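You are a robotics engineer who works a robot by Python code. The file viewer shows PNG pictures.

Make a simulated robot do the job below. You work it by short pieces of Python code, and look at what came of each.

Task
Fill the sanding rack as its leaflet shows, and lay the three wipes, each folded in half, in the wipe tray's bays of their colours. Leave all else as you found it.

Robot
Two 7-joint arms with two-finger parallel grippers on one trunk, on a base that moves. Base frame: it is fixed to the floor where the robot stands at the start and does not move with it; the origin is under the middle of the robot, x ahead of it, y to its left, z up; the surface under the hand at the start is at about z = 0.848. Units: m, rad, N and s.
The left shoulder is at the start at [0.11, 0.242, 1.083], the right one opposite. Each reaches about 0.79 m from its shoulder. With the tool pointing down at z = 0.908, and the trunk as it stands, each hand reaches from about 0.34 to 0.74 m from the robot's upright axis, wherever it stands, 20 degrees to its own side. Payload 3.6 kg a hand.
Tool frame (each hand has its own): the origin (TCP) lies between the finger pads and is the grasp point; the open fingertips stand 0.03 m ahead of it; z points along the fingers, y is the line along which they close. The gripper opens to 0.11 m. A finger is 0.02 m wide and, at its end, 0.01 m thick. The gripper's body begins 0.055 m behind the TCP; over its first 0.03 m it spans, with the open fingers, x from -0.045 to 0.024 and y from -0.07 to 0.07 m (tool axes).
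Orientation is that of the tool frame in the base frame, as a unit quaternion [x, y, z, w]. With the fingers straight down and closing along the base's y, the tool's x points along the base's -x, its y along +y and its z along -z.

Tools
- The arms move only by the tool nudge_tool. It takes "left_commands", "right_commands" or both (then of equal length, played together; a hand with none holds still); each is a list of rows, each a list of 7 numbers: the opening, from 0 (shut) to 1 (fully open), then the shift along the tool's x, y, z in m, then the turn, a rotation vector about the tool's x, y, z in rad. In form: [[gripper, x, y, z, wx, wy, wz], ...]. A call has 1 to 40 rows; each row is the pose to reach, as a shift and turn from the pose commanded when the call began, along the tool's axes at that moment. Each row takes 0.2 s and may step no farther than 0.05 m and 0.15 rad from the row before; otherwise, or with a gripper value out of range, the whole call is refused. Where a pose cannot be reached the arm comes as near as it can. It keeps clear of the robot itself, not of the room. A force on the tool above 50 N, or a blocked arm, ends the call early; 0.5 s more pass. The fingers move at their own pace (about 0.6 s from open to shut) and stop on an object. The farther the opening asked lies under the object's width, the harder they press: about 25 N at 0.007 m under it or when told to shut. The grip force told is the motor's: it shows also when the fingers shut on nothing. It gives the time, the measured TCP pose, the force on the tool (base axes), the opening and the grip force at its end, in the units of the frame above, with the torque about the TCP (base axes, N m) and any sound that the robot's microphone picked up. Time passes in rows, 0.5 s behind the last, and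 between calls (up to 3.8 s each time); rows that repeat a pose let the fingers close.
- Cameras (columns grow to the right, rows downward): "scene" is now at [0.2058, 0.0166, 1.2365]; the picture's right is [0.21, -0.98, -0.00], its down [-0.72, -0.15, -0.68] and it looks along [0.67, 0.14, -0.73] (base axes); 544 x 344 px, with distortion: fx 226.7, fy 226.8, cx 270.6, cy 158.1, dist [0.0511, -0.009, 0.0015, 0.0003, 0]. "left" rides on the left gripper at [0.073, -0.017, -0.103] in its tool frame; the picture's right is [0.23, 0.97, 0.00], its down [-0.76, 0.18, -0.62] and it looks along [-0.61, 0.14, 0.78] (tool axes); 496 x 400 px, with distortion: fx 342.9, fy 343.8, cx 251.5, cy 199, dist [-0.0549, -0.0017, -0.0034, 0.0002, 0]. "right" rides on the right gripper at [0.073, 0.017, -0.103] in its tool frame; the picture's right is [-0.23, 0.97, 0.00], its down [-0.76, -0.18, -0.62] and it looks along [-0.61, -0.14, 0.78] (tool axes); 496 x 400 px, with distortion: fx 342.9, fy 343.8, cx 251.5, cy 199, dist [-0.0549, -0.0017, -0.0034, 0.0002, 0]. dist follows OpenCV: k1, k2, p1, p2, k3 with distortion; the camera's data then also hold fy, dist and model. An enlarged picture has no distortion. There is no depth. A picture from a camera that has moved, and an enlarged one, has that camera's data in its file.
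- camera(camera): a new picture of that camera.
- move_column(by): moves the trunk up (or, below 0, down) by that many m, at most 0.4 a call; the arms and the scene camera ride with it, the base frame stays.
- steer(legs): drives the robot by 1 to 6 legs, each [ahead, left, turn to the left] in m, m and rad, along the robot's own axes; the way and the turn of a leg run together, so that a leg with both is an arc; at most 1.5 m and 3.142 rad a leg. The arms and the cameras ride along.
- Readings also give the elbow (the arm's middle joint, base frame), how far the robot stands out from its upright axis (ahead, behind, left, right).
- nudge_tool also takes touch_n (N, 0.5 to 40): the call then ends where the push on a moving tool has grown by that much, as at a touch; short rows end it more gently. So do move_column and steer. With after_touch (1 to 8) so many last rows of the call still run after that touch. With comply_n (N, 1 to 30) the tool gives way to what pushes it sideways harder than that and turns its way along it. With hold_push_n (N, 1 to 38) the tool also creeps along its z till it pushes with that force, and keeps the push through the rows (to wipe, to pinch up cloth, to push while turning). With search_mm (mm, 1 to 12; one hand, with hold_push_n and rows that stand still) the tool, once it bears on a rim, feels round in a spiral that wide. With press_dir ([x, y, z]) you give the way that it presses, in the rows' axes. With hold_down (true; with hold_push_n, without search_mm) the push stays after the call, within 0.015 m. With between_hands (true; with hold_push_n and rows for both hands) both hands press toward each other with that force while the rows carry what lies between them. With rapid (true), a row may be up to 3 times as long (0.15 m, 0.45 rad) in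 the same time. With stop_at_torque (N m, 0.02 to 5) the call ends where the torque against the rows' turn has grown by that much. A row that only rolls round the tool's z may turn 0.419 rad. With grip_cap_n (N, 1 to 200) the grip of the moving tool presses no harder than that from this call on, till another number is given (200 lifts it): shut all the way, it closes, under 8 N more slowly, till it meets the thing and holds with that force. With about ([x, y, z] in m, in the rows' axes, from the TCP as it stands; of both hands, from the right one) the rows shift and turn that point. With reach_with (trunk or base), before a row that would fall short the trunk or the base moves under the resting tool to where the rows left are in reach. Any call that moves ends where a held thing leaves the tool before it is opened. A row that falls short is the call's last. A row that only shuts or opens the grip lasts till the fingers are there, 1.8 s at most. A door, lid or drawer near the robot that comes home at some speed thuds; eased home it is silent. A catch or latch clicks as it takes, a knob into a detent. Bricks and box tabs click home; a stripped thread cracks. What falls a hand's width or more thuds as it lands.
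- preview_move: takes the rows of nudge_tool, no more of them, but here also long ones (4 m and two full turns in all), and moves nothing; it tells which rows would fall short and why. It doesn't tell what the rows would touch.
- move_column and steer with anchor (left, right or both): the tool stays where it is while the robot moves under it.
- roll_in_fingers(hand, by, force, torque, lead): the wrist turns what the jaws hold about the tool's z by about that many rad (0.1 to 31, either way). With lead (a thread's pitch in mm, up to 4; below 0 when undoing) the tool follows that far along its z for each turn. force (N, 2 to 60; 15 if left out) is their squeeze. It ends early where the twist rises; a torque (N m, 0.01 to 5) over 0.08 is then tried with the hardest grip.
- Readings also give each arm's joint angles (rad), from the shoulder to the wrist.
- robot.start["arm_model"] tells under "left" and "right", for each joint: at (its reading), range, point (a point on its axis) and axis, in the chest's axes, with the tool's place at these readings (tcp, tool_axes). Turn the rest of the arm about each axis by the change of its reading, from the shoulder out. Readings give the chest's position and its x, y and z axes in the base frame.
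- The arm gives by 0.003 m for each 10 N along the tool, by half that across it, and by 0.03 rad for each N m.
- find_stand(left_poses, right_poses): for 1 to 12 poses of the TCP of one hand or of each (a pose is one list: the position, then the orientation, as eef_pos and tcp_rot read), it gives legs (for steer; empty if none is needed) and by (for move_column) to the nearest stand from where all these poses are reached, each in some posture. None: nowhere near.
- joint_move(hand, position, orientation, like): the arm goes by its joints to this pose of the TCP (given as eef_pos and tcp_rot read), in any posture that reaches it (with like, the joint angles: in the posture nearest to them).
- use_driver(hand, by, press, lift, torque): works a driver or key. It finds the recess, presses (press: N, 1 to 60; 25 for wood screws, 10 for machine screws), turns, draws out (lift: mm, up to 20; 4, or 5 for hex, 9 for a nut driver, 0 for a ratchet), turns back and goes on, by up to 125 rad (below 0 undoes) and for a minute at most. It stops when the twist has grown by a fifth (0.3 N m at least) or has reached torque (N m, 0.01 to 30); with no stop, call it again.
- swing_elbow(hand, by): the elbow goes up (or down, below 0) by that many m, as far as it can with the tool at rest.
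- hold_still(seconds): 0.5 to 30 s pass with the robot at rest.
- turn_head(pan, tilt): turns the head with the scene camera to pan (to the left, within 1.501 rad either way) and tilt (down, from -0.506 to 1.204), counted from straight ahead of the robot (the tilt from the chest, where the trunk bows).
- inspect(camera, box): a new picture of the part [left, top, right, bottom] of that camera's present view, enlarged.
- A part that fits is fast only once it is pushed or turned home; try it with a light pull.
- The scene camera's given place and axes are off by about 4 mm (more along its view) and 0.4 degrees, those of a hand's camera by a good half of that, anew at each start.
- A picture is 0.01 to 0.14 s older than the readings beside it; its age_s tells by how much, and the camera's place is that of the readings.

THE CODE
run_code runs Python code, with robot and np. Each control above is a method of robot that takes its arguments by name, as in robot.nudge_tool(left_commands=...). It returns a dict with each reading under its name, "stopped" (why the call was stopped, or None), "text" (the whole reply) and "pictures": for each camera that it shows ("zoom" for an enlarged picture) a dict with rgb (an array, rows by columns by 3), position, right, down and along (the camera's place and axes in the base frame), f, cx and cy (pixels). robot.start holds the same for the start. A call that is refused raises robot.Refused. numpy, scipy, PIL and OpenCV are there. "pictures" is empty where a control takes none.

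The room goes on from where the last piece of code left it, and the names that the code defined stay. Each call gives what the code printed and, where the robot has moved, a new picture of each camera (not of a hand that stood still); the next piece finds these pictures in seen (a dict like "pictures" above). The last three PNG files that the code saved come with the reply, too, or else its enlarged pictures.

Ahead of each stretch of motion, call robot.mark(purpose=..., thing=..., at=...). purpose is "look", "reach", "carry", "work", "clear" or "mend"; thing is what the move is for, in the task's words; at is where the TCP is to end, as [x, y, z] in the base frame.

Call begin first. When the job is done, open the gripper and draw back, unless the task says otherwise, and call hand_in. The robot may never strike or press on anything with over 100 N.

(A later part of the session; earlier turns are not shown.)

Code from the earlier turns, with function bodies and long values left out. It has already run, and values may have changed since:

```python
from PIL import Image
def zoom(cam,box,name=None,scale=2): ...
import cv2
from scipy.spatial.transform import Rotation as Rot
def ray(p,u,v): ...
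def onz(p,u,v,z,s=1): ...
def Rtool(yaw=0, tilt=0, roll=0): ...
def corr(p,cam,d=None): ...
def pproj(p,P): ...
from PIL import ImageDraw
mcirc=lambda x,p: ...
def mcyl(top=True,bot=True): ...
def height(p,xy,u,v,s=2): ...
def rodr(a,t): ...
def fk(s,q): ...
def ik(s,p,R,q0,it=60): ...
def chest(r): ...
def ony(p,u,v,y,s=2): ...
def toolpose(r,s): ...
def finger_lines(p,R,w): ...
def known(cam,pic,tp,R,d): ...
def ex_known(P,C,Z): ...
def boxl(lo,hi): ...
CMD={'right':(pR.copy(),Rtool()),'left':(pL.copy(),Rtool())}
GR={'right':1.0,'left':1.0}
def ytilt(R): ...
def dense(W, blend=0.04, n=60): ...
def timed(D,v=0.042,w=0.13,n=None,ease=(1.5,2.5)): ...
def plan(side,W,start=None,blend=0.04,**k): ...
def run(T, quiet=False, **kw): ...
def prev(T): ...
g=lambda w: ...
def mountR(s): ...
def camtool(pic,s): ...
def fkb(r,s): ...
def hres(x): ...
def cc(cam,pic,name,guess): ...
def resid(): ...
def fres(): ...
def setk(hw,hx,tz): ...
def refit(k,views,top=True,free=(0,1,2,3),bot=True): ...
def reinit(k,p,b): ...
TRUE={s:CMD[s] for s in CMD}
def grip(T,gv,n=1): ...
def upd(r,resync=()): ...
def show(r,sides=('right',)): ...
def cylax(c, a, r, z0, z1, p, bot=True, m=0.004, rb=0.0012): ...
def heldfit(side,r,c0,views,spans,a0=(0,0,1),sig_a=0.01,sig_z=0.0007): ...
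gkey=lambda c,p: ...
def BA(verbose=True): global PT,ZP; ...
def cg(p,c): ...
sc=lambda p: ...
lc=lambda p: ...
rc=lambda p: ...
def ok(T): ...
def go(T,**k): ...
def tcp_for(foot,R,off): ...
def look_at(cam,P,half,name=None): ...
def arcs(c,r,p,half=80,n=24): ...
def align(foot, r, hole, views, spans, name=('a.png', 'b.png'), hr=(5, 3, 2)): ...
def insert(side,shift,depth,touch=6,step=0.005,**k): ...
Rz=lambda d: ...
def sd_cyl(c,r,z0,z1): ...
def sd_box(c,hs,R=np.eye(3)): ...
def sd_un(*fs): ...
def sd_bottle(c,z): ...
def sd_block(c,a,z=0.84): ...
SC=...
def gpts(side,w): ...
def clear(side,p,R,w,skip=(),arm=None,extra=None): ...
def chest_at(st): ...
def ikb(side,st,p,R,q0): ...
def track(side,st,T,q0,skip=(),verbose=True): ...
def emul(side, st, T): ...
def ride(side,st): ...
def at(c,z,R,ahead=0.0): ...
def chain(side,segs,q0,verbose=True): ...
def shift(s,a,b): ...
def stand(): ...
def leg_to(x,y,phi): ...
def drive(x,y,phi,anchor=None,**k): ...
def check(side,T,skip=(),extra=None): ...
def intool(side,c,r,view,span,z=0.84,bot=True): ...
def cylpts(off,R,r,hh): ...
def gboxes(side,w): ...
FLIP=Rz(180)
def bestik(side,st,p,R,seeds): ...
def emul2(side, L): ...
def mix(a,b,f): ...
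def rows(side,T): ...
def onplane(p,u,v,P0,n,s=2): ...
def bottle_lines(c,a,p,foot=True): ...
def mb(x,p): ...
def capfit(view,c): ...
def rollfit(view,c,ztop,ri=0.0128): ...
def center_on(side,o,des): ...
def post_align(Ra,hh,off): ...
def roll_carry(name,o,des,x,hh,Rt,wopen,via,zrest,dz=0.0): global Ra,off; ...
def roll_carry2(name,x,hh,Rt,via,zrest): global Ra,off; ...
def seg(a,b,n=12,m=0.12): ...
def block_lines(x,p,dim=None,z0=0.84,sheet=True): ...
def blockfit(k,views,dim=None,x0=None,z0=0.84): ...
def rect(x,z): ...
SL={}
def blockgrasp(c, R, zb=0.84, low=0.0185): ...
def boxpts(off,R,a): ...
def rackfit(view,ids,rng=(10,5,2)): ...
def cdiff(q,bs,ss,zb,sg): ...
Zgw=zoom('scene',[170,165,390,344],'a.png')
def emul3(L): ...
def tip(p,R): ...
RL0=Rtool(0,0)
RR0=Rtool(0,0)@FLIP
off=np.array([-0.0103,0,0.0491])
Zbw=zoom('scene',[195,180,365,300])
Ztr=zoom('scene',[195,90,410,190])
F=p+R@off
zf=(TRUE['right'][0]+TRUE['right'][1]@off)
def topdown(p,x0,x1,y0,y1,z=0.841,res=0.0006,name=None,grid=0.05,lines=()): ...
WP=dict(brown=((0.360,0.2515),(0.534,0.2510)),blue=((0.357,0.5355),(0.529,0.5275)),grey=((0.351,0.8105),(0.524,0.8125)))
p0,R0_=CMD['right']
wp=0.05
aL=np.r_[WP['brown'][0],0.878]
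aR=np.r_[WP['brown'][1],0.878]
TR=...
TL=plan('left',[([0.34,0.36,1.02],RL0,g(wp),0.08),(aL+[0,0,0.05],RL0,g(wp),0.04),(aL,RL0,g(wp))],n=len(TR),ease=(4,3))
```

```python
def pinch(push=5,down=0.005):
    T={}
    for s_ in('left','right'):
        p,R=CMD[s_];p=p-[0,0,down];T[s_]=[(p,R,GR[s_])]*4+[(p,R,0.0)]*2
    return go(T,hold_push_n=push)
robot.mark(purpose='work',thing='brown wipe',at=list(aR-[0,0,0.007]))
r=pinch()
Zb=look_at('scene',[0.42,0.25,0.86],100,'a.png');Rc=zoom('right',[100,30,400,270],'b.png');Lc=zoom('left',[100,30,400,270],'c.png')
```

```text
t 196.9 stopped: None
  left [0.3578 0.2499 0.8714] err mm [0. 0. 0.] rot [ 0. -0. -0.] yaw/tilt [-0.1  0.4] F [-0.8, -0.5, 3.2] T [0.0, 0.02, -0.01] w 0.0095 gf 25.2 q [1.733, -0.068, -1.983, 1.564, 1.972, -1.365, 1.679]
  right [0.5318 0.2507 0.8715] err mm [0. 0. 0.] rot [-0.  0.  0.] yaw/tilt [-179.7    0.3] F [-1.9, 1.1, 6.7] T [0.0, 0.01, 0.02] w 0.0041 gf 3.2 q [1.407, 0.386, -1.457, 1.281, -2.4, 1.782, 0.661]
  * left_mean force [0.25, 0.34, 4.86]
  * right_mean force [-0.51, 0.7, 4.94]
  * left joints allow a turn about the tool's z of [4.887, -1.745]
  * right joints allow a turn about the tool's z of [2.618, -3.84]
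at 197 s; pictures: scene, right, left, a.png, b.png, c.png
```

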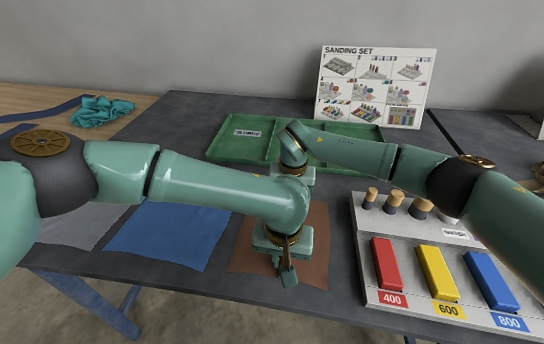

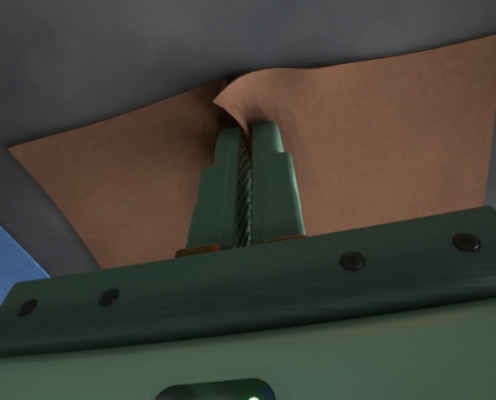

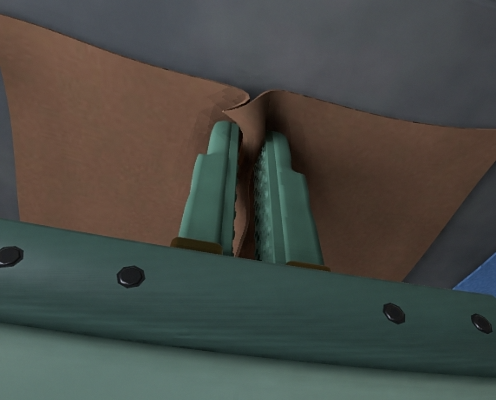

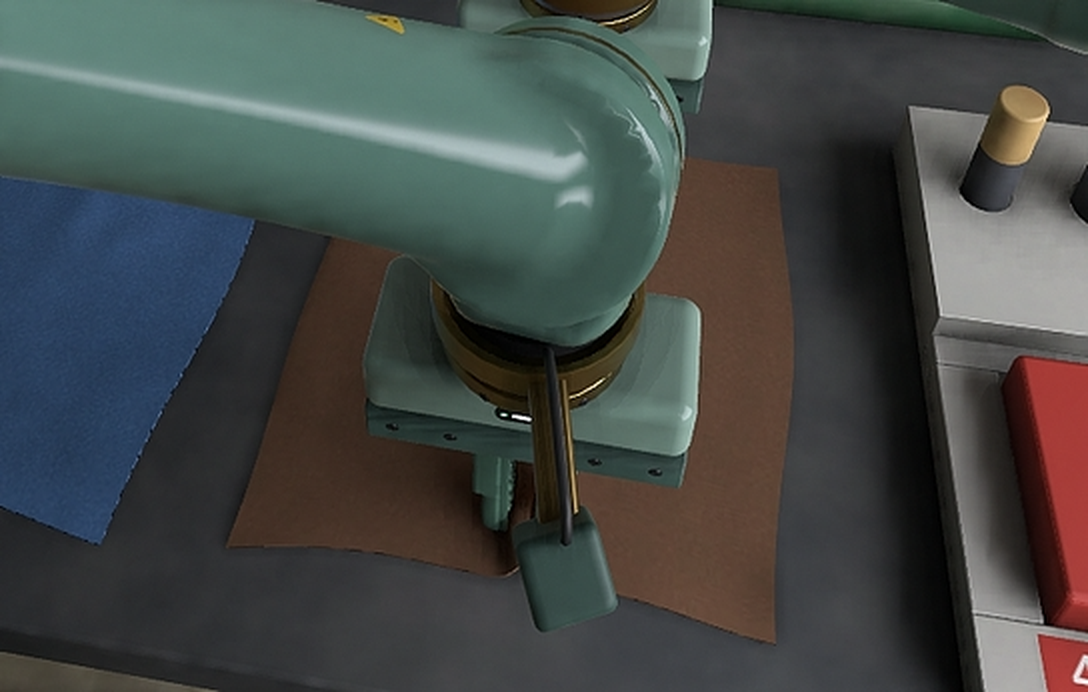

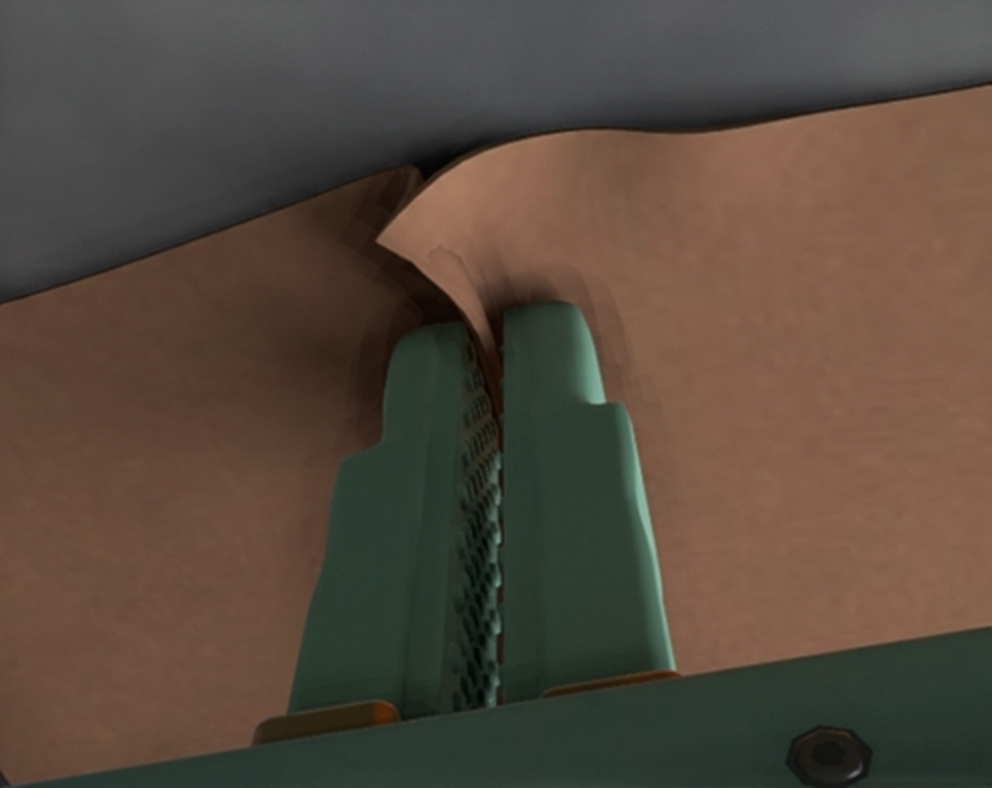

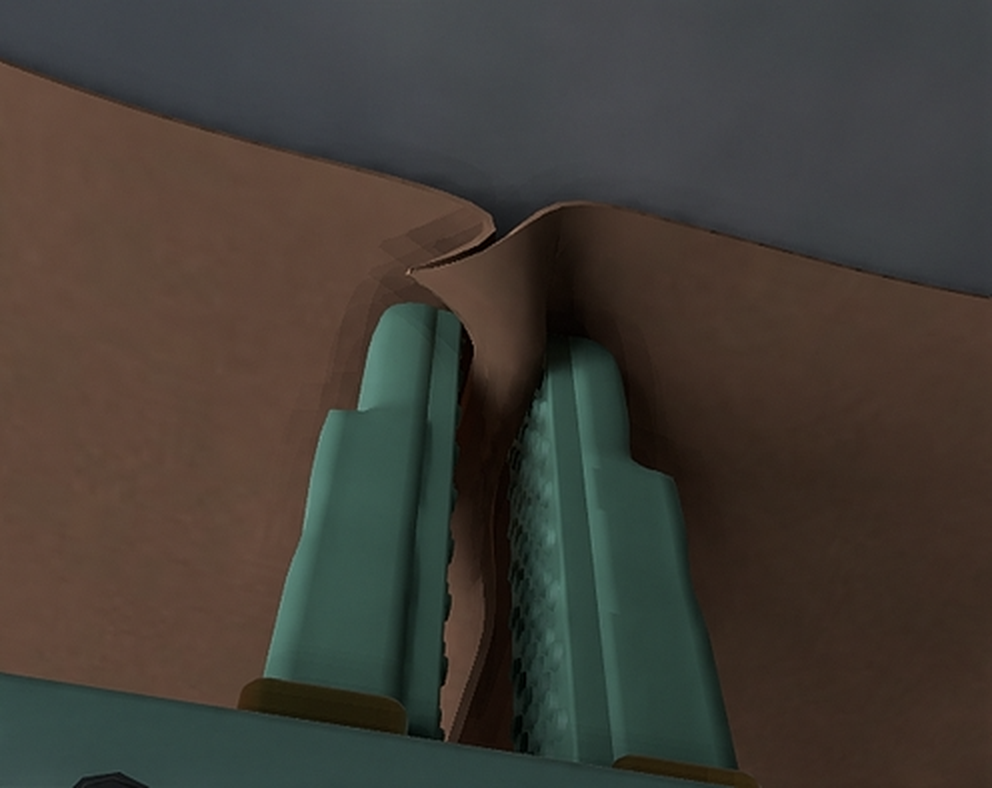

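```python
def tips():
    return {s_:CMD[s_][0]+CMD[s_][1][:,2]*0.03 for s_ in('left','right')}
def plan2(W,blend=0.04,**k):
    # W: list of (tipL,RL,tipR,RR[,blend]); both hands on one clock, planned at the finger tips
    t0=tips();D={}
    for i,s_ in enumerate(('left','right')):
        D[s_]=dense([(t0[s_],CMD[s_][1],GR[s_])]+[(np.array(w[2*i],float),w[2*i+1],GR[s_],w[4] if len(w)>4 else blend) for w in W],blend)
    v=k.get('v',0.035);w_=k.get('w',0.12);ta,tb=k.get('ease',(2,3))
    ds=np.max([[max(np.linalg.norm(b[0]-a[0])/v,(a[1].inv()*b[1]).magnitude()/w_,1e-6) for a,b in zip(d,d[1:])] for d in D.values()],0)
    s=np.r_[0,np.cumsum(ds)];L=s[-1];N=int(np.ceil(L+(ta+tb)/2));t=np.linspace(0,N,N*20+1)
    sp=np.minimum(1,np.minimum(t/ta,(N-t)/tb))+1e-6;c=np.r_[0,np.cumsum((sp[1:]+sp[:-1])/2)];c*=L/c[-1];T={s_:[] for s_ in D}
    for x in np.interp(c[20::20],s,np.arange(len(s))):
        i=min(int(x),len(s)-2);f=x-i
        for s_,d in D.items():
            a,b=d[i],d[i+1];R=(a[1]*Rot.from_rotvec((a[1].inv()*b[1]).as_rotvec()*f)).as_matrix()
            T[s_].append((a[0]+(b[0]-a[0])*f-R[:,2]*0.03,R,GR[s_]))
    return T
t0=tips();print(t0)
T=plan2([(t0['left']+[0.001,0,0.15],RL0,t0['right']+[-0.001,0,0.15],RR0)],v=0.025)
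r=go(T)
Zb=look_at('scene',[0.42,0.25,0.93],100,'a.png')
```

```text
{'left': array([0.358 , 0.2498, 0.8414]), 'right': array([0.5319, 0.2509, 0.8415])}
t 199.2 stopped: None
  left [0.3614 0.2516 1.0195] err mm [ 2.4  1.8 -1.9] rot [-4.  2. -3.] yaw/tilt [-0.1  0.2] F [0.2, 0.0, -0.1] T [0.0, 0.0, -0.02] w 0.0094 gf 25.1 q [2.035, -0.012, -1.813, 1.635, 2.347, -1.566, 1.696]
  right [0.5317 0.2511 1.0197] err mm [ 0.8  0.3 -1.7] rot [-0.  3. -1.] yaw/tilt [180.    0.2] F [-0.6, 0.4, -0.3] T [-0.03, 0.03, 0.03] w 0.002 gf 24.9 q [1.709, 0.419, -1.468, 1.365, -2.29, 2.053, 0.583]
  * left joints allow a turn about the tool's z of [5.411, -1.745]
  * right joints allow a turn about the tool's z of [2.618, -3.665]
at 200 s; pictures: scene, right, left, a.png
```

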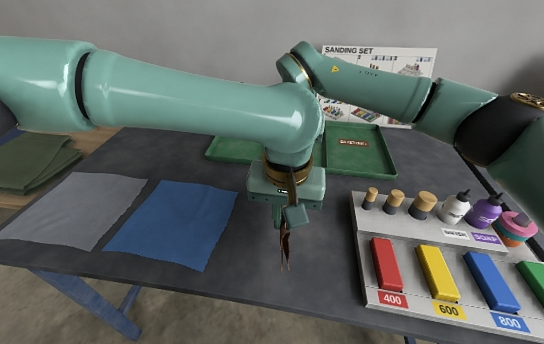

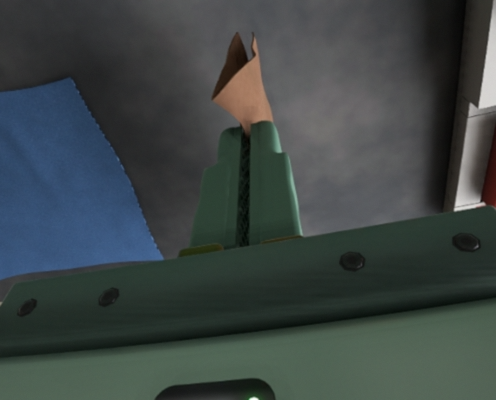

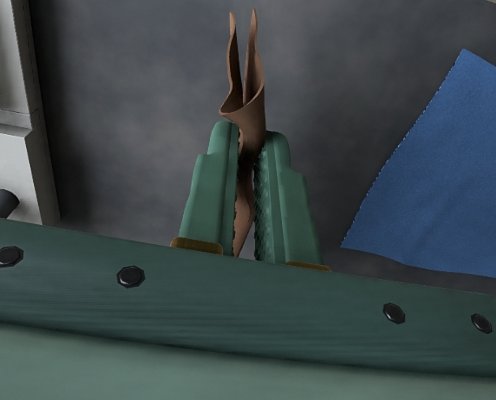

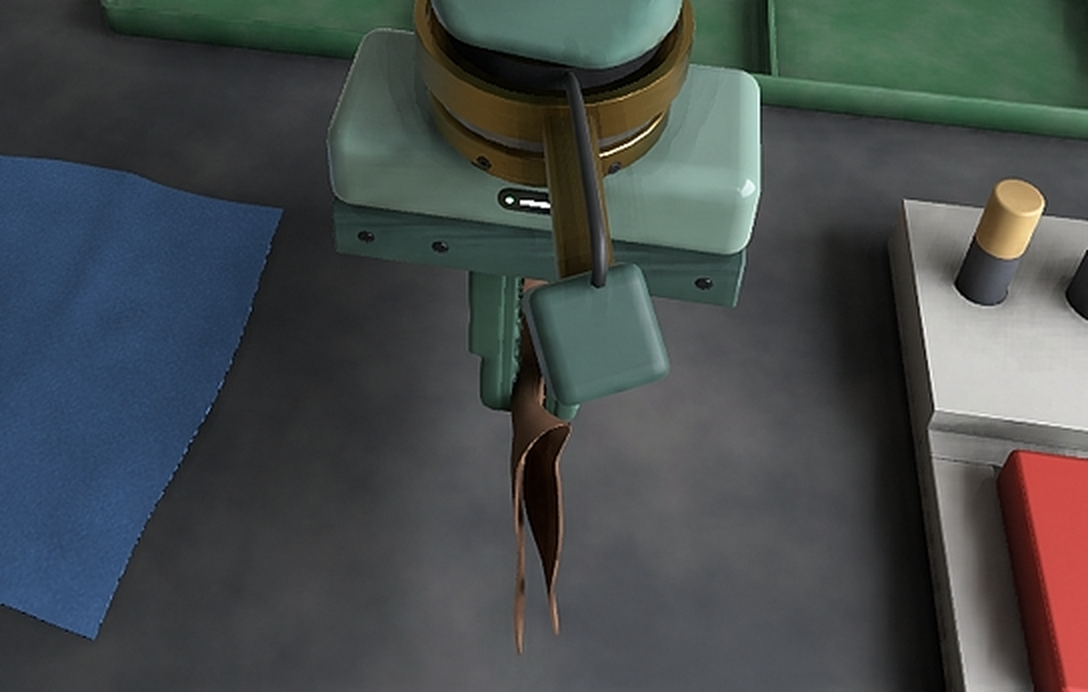

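```python
print('label',[onz(sc(Ztr),*a,0.844,2) for a in ()])
topdown(sc(Ztr),0.64,1.02,-0.1,0.6,z=0.844,res=0.0007,name='c.png')
xn,xf=0.731,0.903
def bay_path(yc,RL1,RR1,xn=xn,xf=xf):
    return [(tip([xn,y,z],RL1),tip([xf,y,z],RR1)) for y,z in((yc+0.075,0.99),(yc+0.075,0.955),(yc-0.048,0.86),(yc-0.07,0.90))]
for yb,phi in((0.02,17),(0.02,20),(0.04,17),(0.04,14)):
    for tl,pl_,tr_,pr_ in((22,-10,28,0),(25,-10,32,0),(28,-12,32,5),(30,-15,35,5)):
        S_f=(0.145,yb,phi,0.1);RL1=Rtool(pl_,tl);RR1=Rtool(pr_,tr_)@FLIP
        t=emul3([(S_f,*b) for b in bay_path(0.048,RL1,RR1)]);print(yb,phi,tl,pl_,tr_,pr_,t[:130].replace('\n',' | '))
```

```text
label []
0.02 17 22 -10 28 0 left hand would fall short: row 4 (row 4: joint 2 at its end (1 is at the shoulder); short by 0.029 m and 0.0 rad; the last pose i
0.02 17 25 -10 32 0 every row is in reach
0.02 17 28 -12 32 5 every row is in reach
0.02 17 30 -15 35 5 every row is in reach
0.02 20 22 -10 28 0 left hand would fall short: row 3, 4 (row 3: joint 2 at its end (1 is at the shoulder); short by 0.024 m and 0.0 rad; no clear pos
0.02 20 25 -10 32 0 left hand would fall short: row 3, 4 (row 3: joint 2 at its end (1 is at the shoulder); short by 0.01 m and 0.0 rad; the last pose
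0.02 20 28 -12 32 5 left hand would fall short: row 4 (row 4: joint 2 at its end (1 is at the shoulder); short by 0.029 m and 0.0 rad; the last pose i
0.02 20 30 -15 35 5 every row is in reach
0.04 17 22 -10 28 0 left hand would fall short: row 3, 4 (row 3: joint 2 at its end (1 is at the shoulder); short by 0.017 m and 0.0 rad; the last pos
0.04 17 25 -10 32 0 left hand would fall short: row 3, 4 (row 3: joint 2 at its end (1 is at the shoulder); short by 0.005 m and 0.0 rad; the last pos
0.04 17 28 -12 32 5 left hand would fall short: row 4 (row 4: joint 2 at its end (1 is at the shoulder); short by 0.016 m and 0.0 rad; the last pose i
0.04 17 30 -15 35 5 every row is in reach
0.04 14 22 -10 28 0 left hand would fall short: row 4 (row 4: joint 2 at its end (1 is at the shoulder); short by 0.013 m and 0.0 rad; the last pose i
0.04 14 25 -10 32 0 every row is in reach
0.04 14 28 -12 32 5 every row is in reach
0.04 14 30 -15 35 5 every row is in reach
at 201 s; pictures: scene, c.png
```

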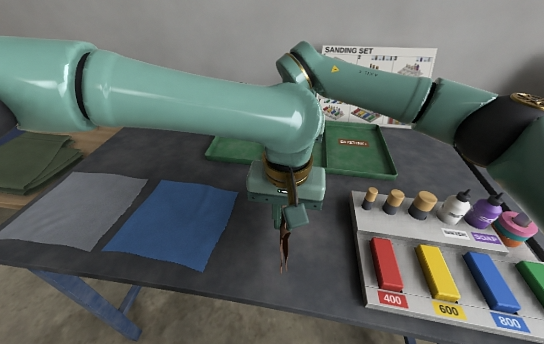

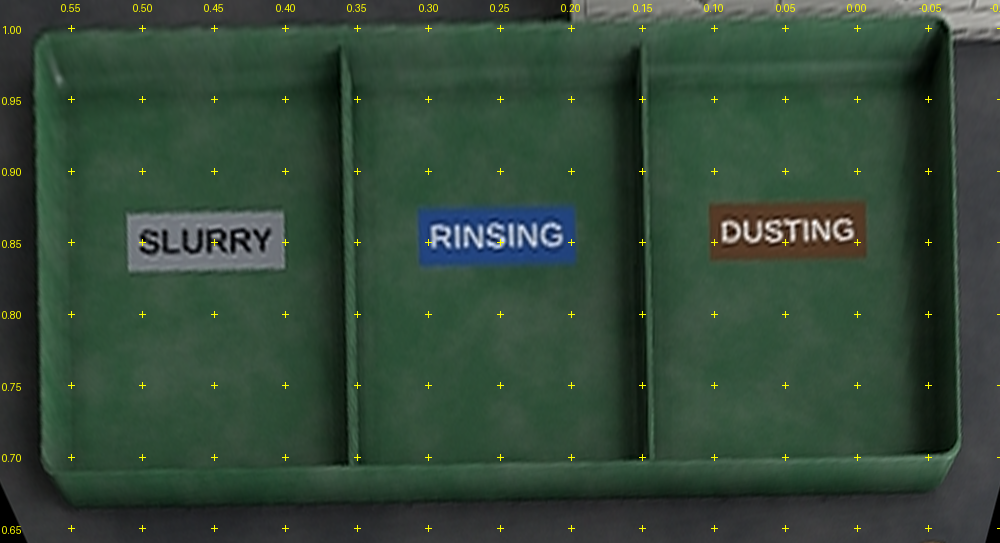

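```python
xn,xf=0.735,0.906;RL1=Rtool(-10,26);RR1=Rtool(0,33)@FLIP
def to_bay(yc,S_f,name):
    s=tuple(stand());S_f=(*S_f[:3],s[3])
    print(emul3([(S_f,*b) for b in bay_path(yc,RL1,RR1,xn,xf)]))
    a=shift((np.array([xn,yc+0.075,0.995]),RL1,0),S_f,s);b=shift((np.array([xf,yc+0.075,0.995]),RR1,0),S_f,s);print(a[0],b[0])
    T=plan2([(a[0],a[1],b[0],b[1])],v=0.03,w=0.09,ease=(3,3))
    assert check('left',T['left'])>30 and check('right',T['right'])>30
    assert 'short' not in emul3([(S_f,*b) for b in bay_path(yc,RL1,RR1,xn,xf)])
    robot.mark(purpose='carry',thing=name+' wipe',at=list(tip([xf,yc-0.048,0.86],RR1)[0]))
    r=go(T);return drive(*S_f[:3])
r=to_bay(0.048,(0.145,0.025,15.5),'brown')
print(tips())
Zb=look_at('scene',[0.8,0.1,0.9],90,'a.png')
```

```text
every row is in reach
[0.5414 0.3227 0.995 ] [0.7121 0.3327 0.995 ]
left rows 10 ikerr 0.0001 q [ 1.87  0.08 -1.76  1.33  1.78 -1.33  1.25] [('table', 151), ('tray', 184), ('deck', 206), ('top', 213)]
right rows 10 ikerr 0.0001 q [ 1.68 -0.03 -1.45  0.52 -2.55  1.44  0.48] [('tray', 128), ('table', 150), ('small', 182)]
t 203.1 stopped: None
  left [0.5325 0.3255 1.0184] err mm [0. 0. 0.] rot [-0. -0.  0.] yaw/tilt [-6.5 25.9] F [3.2, 0.5, -1.3] T [0.03, -0.05, 0.05] w 0.0094 gf 25.0 q [1.861, 0.079, -1.756, 1.316, 1.785, -1.332, 1.244]
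  right [0.6951 0.3328 1.0166] err mm [-0.7  1.1 -3.6] rot [-7.  5. -3.] yaw/tilt [-176.8   32.7] F [-2.4, -0.1, 0.6] T [0.0, 0.11, 0.01] w 0.002 gf 25.1 q [1.684, -0.04, -1.482, 0.515, -2.522, 1.436, 0.489]
  * left joints allow a turn about the tool's z of [2.793, -1.396]
  * right joints allow a turn about the tool's z of [2.618, -3.491]
t 206.3 stopped: None
  left [0.7267 0.1262 1.019 ] err mm [0. 0. 0.] rot [-0. -0.  0.] yaw/tilt [-9.9 25.9] F [2.8, -0.2, -0.6] T [-0.03, -0.03, 0.02] w 0.0094 gf 25.4 q [1.861, 0.079, -1.756, 1.318, 1.785, -1.332, 1.244]
  right [0.8903 0.1207 1.0168] err mm [0. 0. 0.] rot [-0. -0.  0.] yaw/tilt [179.8  32.7] F [-4.2, 1.0, -0.2] T [-0.02, 0.15, 0.03] w 0.002 gf 25.0 q [1.684, -0.038, -1.482, 0.515, -2.522, 1.436, 0.489]
leg [ 0.13  -0.213 -0.059] stand [ 0.1462  0.0233 15.4204  0.099 ] [0.1453, 0.0221, 0.257] [0.77, 0.31, 0.305, 0.298]
{'left': array([0.7396, 0.1239, 0.992 ]), 'right': array([0.9065, 0.1205, 0.9915])}
at 207 s; pictures: scene, right, left, a.png
```

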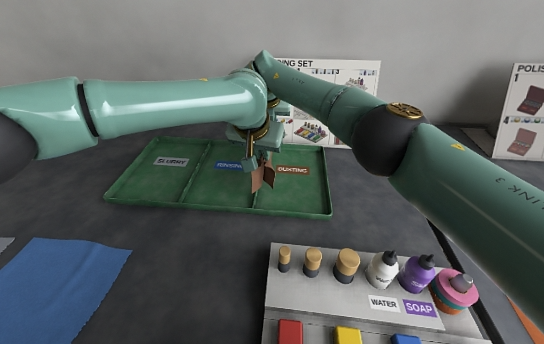

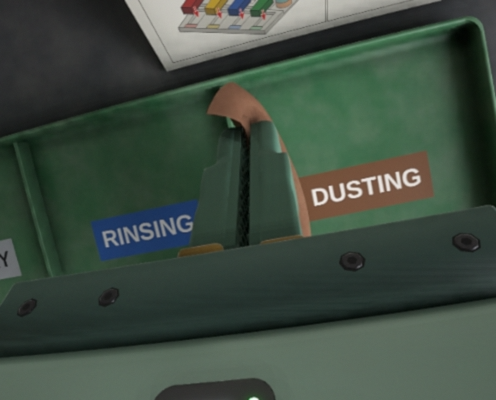

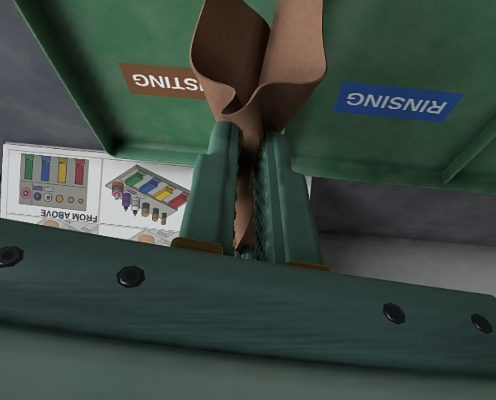

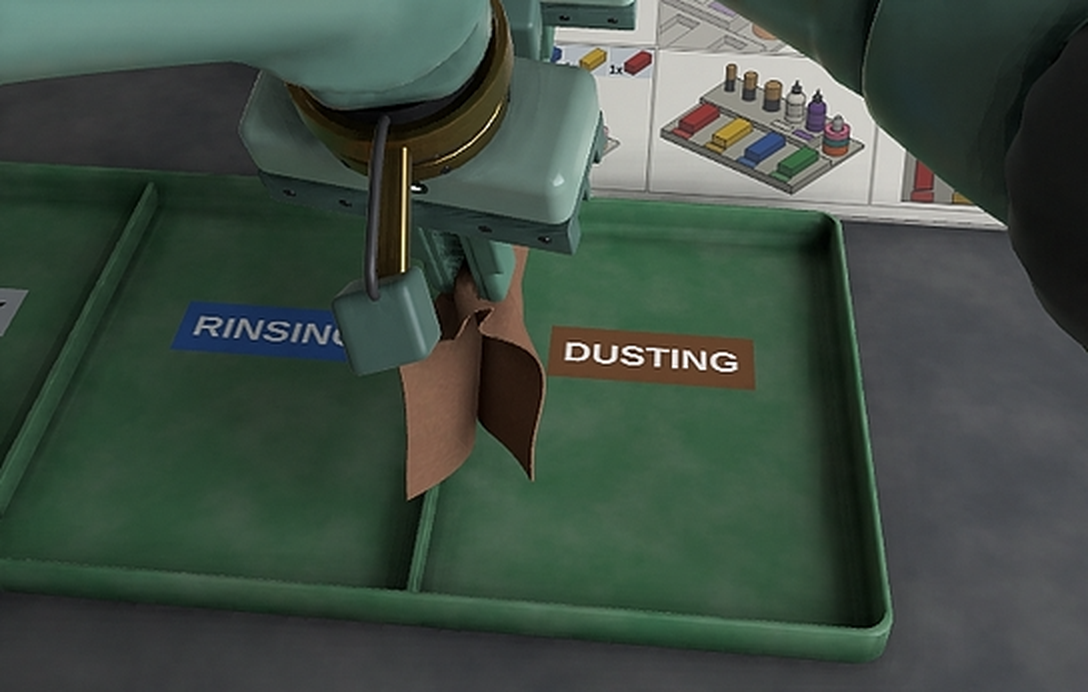

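```python
s=tuple(stand())
def bay_path(yc,RL1,RR1,xn=xn,xf=xf):
    return [(tip([xn,y,z],RL1),tip([xf,y,z],RR1)) for y,z in((yc-0.07,0.99),(yc-0.07,0.955),(yc+0.048,0.86),(yc+0.066,0.90))]
for tl,rl in((0,-45),(5,-40),(8,-35),(10,-40),(12,-30),(15,-30)):
    for tr_,rr in((33,0),(36,-10)):
        t=emul3([(s,*b) for b in bay_path(0.048,Rtool(0,tl,rl),Rtool(0,tr_,rr)@FLIP,0.737,0.904)]);print(tl,rl,tr_,rr,t[:160].replace('\n',' | '))
```

```text
0 -45 33 0 left hand would fall short: row 3 (row 3: the arm is stretched; short by 0.029 m and 0.0 rad; another posture of the arm reaches the last pose; with reach_with 
0 -45 36 -10 left hand would fall short: row 1, 3 (row 1: the arm would meet the other arm; short by 0.034 m and 0.227 rad; another posture of the arm reaches the last pose;
5 -40 33 0 every row is in reach
5 -40 36 -10 left hand would fall short: row 1, 4 (row 1: the arm would meet the other arm; short by 0.022 m and 0.122 rad; another posture of the arm reaches the last pose;
8 -35 33 0 every row is in reach
8 -35 36 -10 left hand would fall short: row 4 (row 4: the arm would meet the other arm; short by 0.015 m and 0.0 rad; another posture of the arm reaches the last pose; with
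10 -40 33 0 every row is in reach
10 -40 36 -10 left hand would fall short: row 4 (row 4: the arm would meet the other arm; short by 0.015 m and 0.0 rad; another posture of the arm reaches the last pose; with
12 -30 33 0 every row is in reach
12 -30 36 -10 left hand would fall short: row 4 (row 4: the arm would meet the other arm; short by 0.021 m and 0.0 rad; another posture of the arm reaches the last pose; with
15 -30 33 0 every row is in reach
15 -30 36 -10 left hand would fall short: row 4 (row 4: the arm would meet the other arm; short by 0.011 m and 0.0 rad; another posture of the arm reaches the last pose; with
at 208 s; pictures: scene
```

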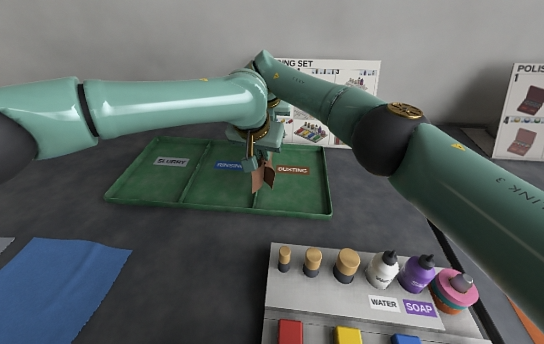

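```python
import inspect as _i
print(tips()); print(GR); print(stand())
```

```text
{'left': array([0.7396, 0.1239, 0.992 ]), 'right': array([0.9065, 0.1205, 0.9915])}
{'right': 0.0, 'left': 0.0}
[ 0.1462  0.0233 15.4204  0.099 ]
at 208 s; pictures: none, as the robot has not moved
```

```python
from PIL import Image
ims=[]
for c in ('scene','left','right'):
    r=robot.camera(camera=c); p=r['pictures'][c]; seen[c]=p
    im=Image.fromarray(p['rgb']); im=im.resize((im.width*2,im.height*2),Image.LANCZOS); im.save(f'c_{c}.png')
print(r['text'][:1500])
```

```text
taken
at 208 s; pictures: c_scene.png, c_left.png, c_right.png
```

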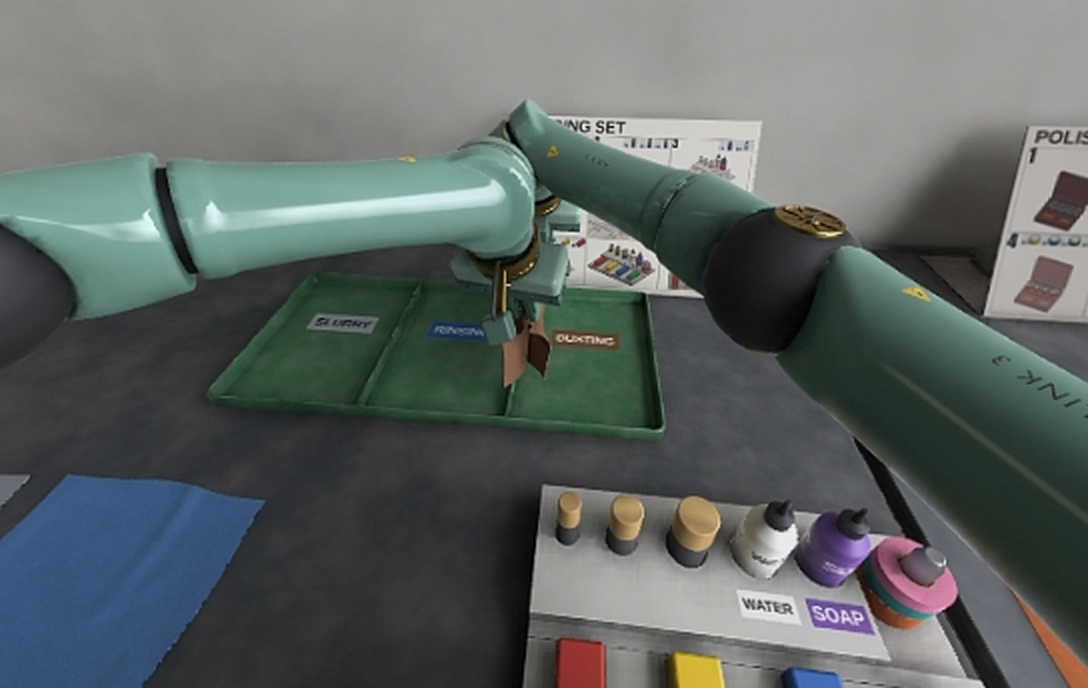

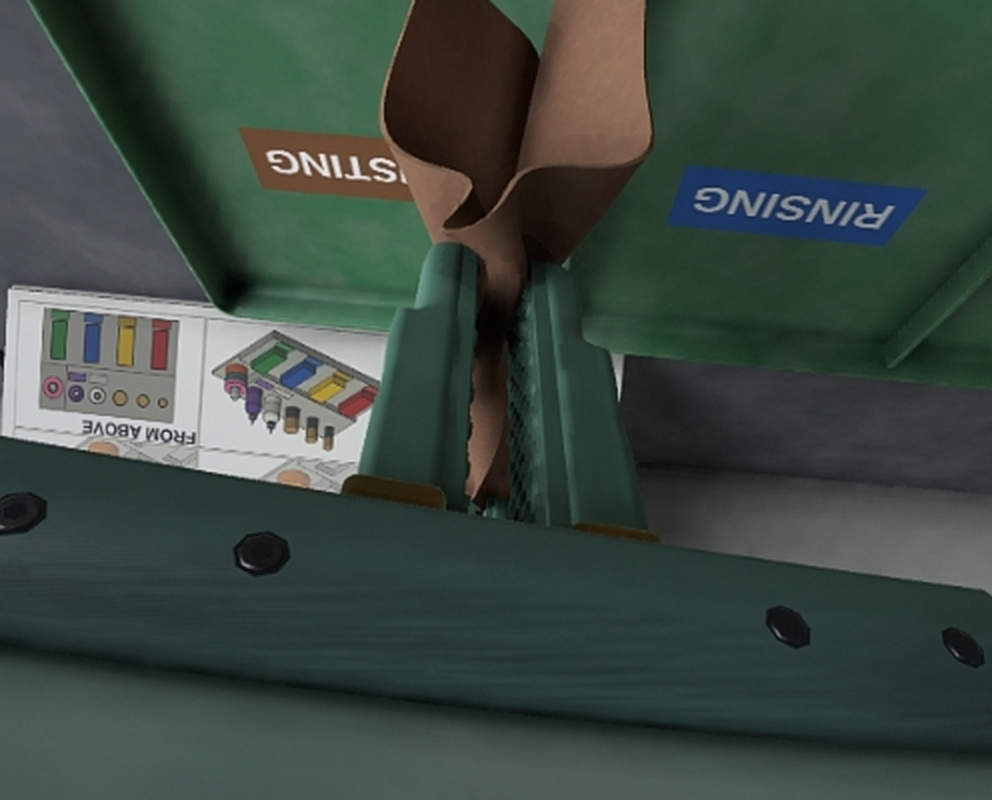

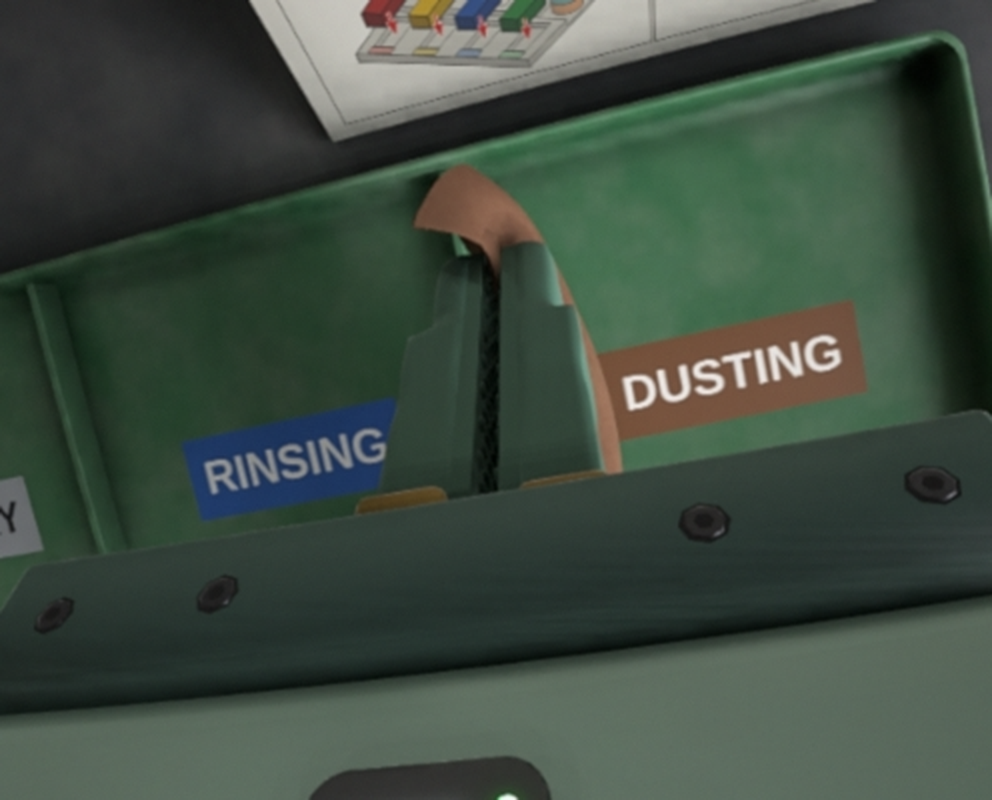

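```python
yc=0.048;xn=0.737;xf=0.904
RL1=Rtool(0,5,-40);RR1=Rtool(0,33,0)@FLIP
T=plan2([([xn,yc-0.055,0.98],RL1,[xf,yc-0.055,0.98],RR1)],v=0.025,w=0.09,ease=(3,3))
print(check('left',T['left']),check('right',T['right']))
robot.mark(purpose='carry',thing='brown wipe',at=list(tip([xf,yc+0.048,0.86],RR1)[0]))
r=go(T)
look_at('scene',[0.8,0.0,0.92],70,'z1.png')
```

```text
left rows 12 ikerr 0.0002 q [ 1.59 -0.21 -1.4   0.63  2.32 -1.39  0.81] [('tray', 110), ('table', 132), ('small', 140)]
right rows 12 ikerr 0.0002 q [ 1.65  0.47 -1.5   1.14 -2.56  1.49  0.59] [('tray', 113), ('soap', 128), ('water', 132), ('table', 135)]
110 113
t 210.7 stopped: None
  left [0.7339 0.0115 1.0035] err mm [-1.1 -0.8  0.6] rot [ 3. -4.  1.] yaw/tilt [-4.3 40.1] F [-0.5, -1.1, -0.2] T [0.0, 0.01, 0.0] w 0.0093 gf 24.6 q [1.583, -0.204, -1.382, 0.661, 2.283, -1.384, 0.827]
  right [ 0.8887 -0.0064  1.0056] err mm [1.  0.6 0.5] rot [-3.  3.  0.] yaw/tilt [-180.    32.8] F [0.0, -0.7, -0.3] T [0.0, -0.01, 0.01] w 0.002 gf 25.1 q [1.689, 0.464, -1.581, 1.143, -2.491, 1.449, 0.625]
  * left joints allow a turn about the tool's z of [3.84, -1.222]
  * right joints allow a turn about the tool's z of [2.618, -3.84]
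at 211 s; pictures: scene, right, left, z1.png
```

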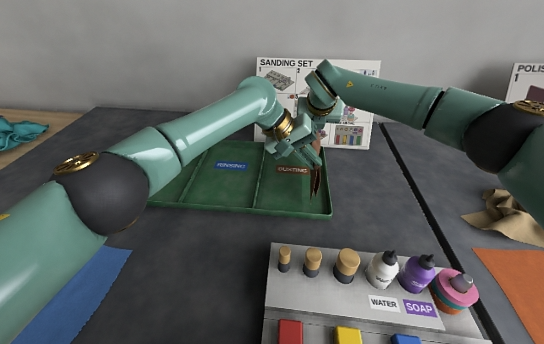

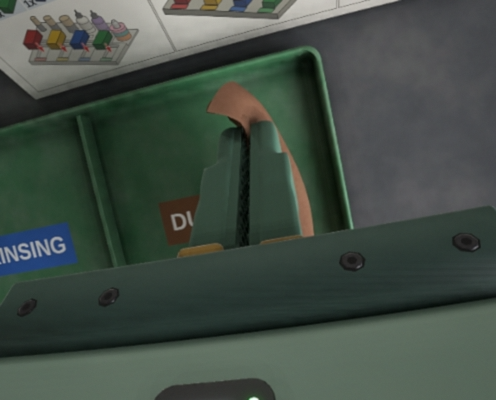

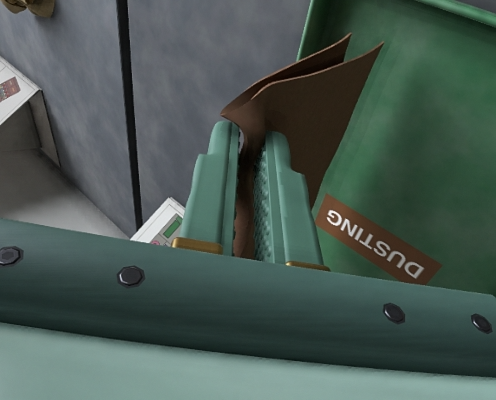

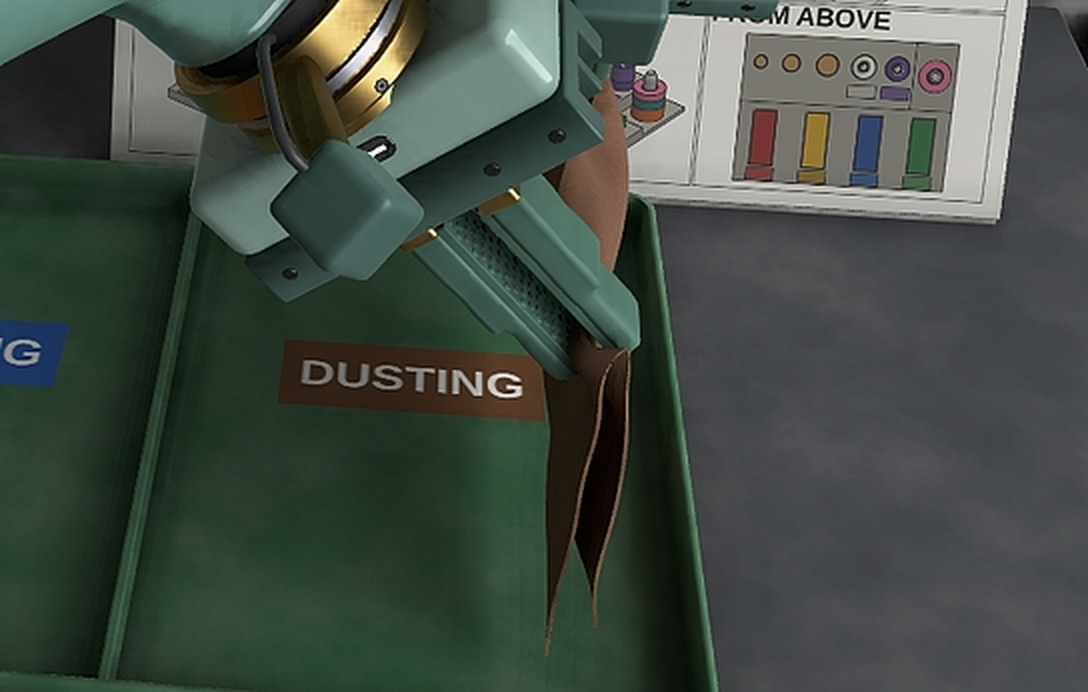

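```python
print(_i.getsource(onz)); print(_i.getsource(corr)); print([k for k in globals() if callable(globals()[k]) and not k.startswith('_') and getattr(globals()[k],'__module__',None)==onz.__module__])
Z=look_at('scene',[0.8,0.0,0.92],70,'z1.png')
print(Z['rgb'].shape)
ZL=zoom('left',[200,0,448,200],'z2.png')
ZR=zoom('right',[130,40,378,240],'z3.png')
```

```text
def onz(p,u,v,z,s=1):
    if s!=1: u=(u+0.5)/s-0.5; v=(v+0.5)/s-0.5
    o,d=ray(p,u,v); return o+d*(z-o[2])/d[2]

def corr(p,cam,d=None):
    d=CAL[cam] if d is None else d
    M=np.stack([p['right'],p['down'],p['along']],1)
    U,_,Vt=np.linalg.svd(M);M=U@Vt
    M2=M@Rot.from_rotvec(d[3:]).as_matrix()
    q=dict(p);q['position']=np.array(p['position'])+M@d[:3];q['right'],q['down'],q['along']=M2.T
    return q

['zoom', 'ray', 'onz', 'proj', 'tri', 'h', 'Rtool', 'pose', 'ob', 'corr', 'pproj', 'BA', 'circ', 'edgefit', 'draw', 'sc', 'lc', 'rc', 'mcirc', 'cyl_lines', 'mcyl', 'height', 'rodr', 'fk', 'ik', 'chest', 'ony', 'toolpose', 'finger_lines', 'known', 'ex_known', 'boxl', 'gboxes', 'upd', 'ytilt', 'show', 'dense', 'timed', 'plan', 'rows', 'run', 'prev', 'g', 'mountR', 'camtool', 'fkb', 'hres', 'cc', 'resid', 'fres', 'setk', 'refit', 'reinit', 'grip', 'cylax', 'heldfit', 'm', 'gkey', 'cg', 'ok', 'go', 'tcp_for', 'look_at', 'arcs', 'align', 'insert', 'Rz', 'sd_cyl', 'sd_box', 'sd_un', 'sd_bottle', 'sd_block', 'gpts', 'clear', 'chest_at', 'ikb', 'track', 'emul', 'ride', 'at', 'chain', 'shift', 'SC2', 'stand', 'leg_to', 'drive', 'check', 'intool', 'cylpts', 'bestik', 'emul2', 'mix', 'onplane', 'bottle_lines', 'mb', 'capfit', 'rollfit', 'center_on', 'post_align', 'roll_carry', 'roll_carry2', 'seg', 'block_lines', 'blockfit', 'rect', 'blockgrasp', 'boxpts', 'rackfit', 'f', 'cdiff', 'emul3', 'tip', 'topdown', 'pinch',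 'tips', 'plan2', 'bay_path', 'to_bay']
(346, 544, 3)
at 212 s; pictures: z1.png, z2.png, z3.png
```

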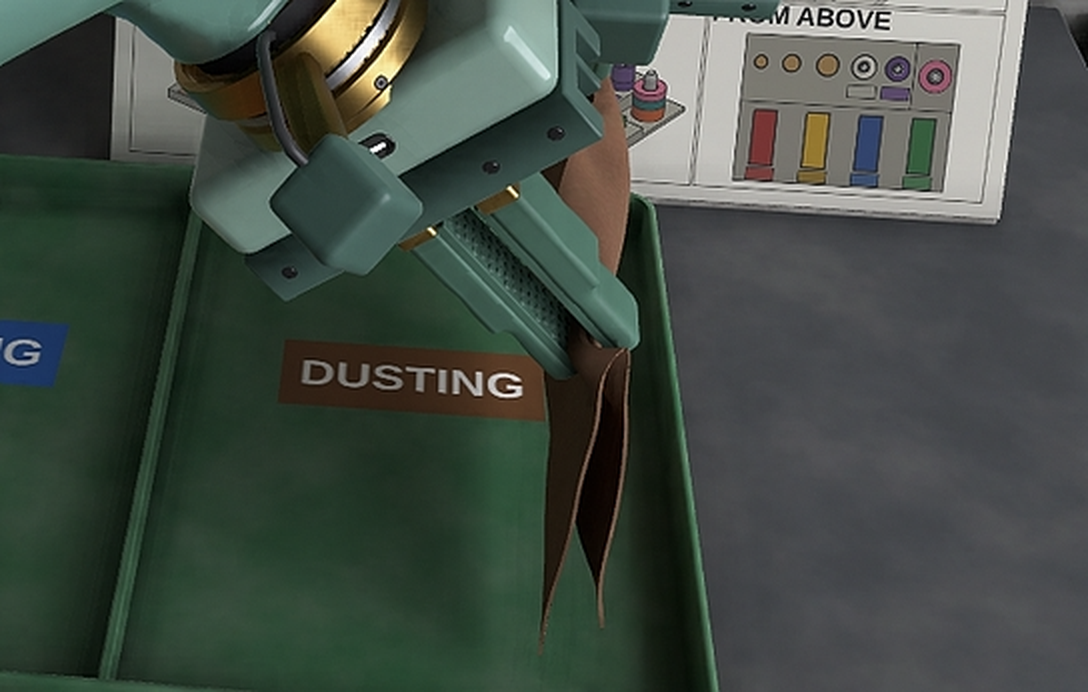

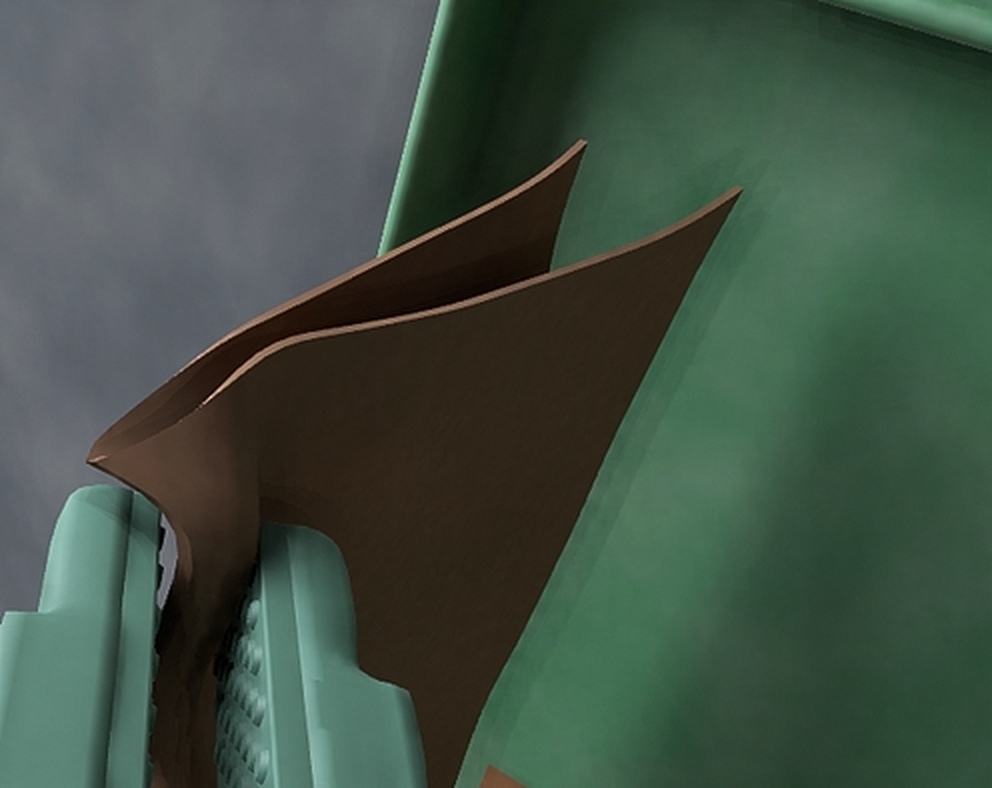

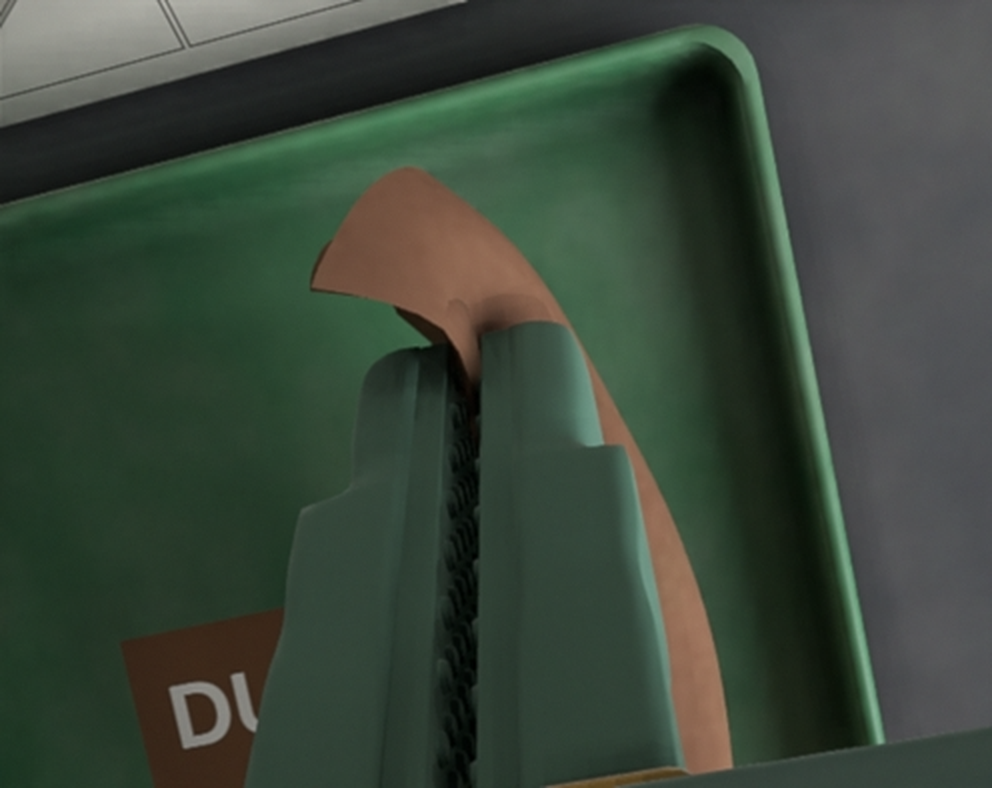

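```python
s_=sc(Z);l_=lc(ZL)
def hf(u,v): return ((u+0.5)/2-0.5,(v+0.5)/2-0.5)
def tri2(obs):
    A=np.zeros((3,3));b=np.zeros(3);rs=[]
    for p,u,v in obs:
        o,d=ray(p,*hf(u,v));d=d/np.linalg.norm(d);M=np.eye(3)-np.outer(d,d);A+=M;b+=M@o;rs.append((o,M))
    X=np.linalg.solve(A,b);return X.round(4),[round(float(np.linalg.norm(M@(X-o)))*1000,1) for o,M in rs]
print(tri2([(s_,541,655),(l_,741,188)]))
print(tri2([(s_,602,628),(l_,585,142)]))
print(tri2([(s_,629,350),(l_,90,460)]))
r_=rc(ZR)
for z in (0.87,0.90,0.93,0.96,0.975): print(z,onz(r_,410,168,z,2).round(3),onz(r_,311,288,z,2).round(3),onz(r_,730,765,z,2).round(3))
for u,v in((742,45),(882,742),(0,212)): print(onz(r_,u,v,0.862,2).round(3))
```

```text
(array([ 0.7063, -0.0025,  0.861 ]), [0.1, 0.1])
(array([ 0.7031, -0.0206,  0.8821]), [0.2, 0.2])
(array([ 0.7206, -0.0148,  0.9909]), [0.0, 0.0])
0.87 [0.962 0.011 0.87 ] [0.944 0.036 0.87 ] [ 0.835 -0.029  0.87 ]
0.9 [0.955 0.007 0.9  ] [0.938 0.029 0.9  ] [ 0.841 -0.028  0.9  ]
0.93 [0.947 0.003 0.93 ] [0.933 0.022 0.93 ] [ 0.848 -0.028  0.93 ]
0.96 [ 0.939 -0.001  0.96 ] [0.927 0.015 0.96 ] [ 0.855 -0.027  0.96 ]
0.975 [ 0.935 -0.003  0.975] [0.924 0.012 0.975] [ 0.858 -0.027  0.975]
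[ 0.973 -0.056  0.862]
[ 0.833 -0.06   0.862]
[0.975 0.1   0.862]
at 212 s; pictures: none, as the robot has not moved
```

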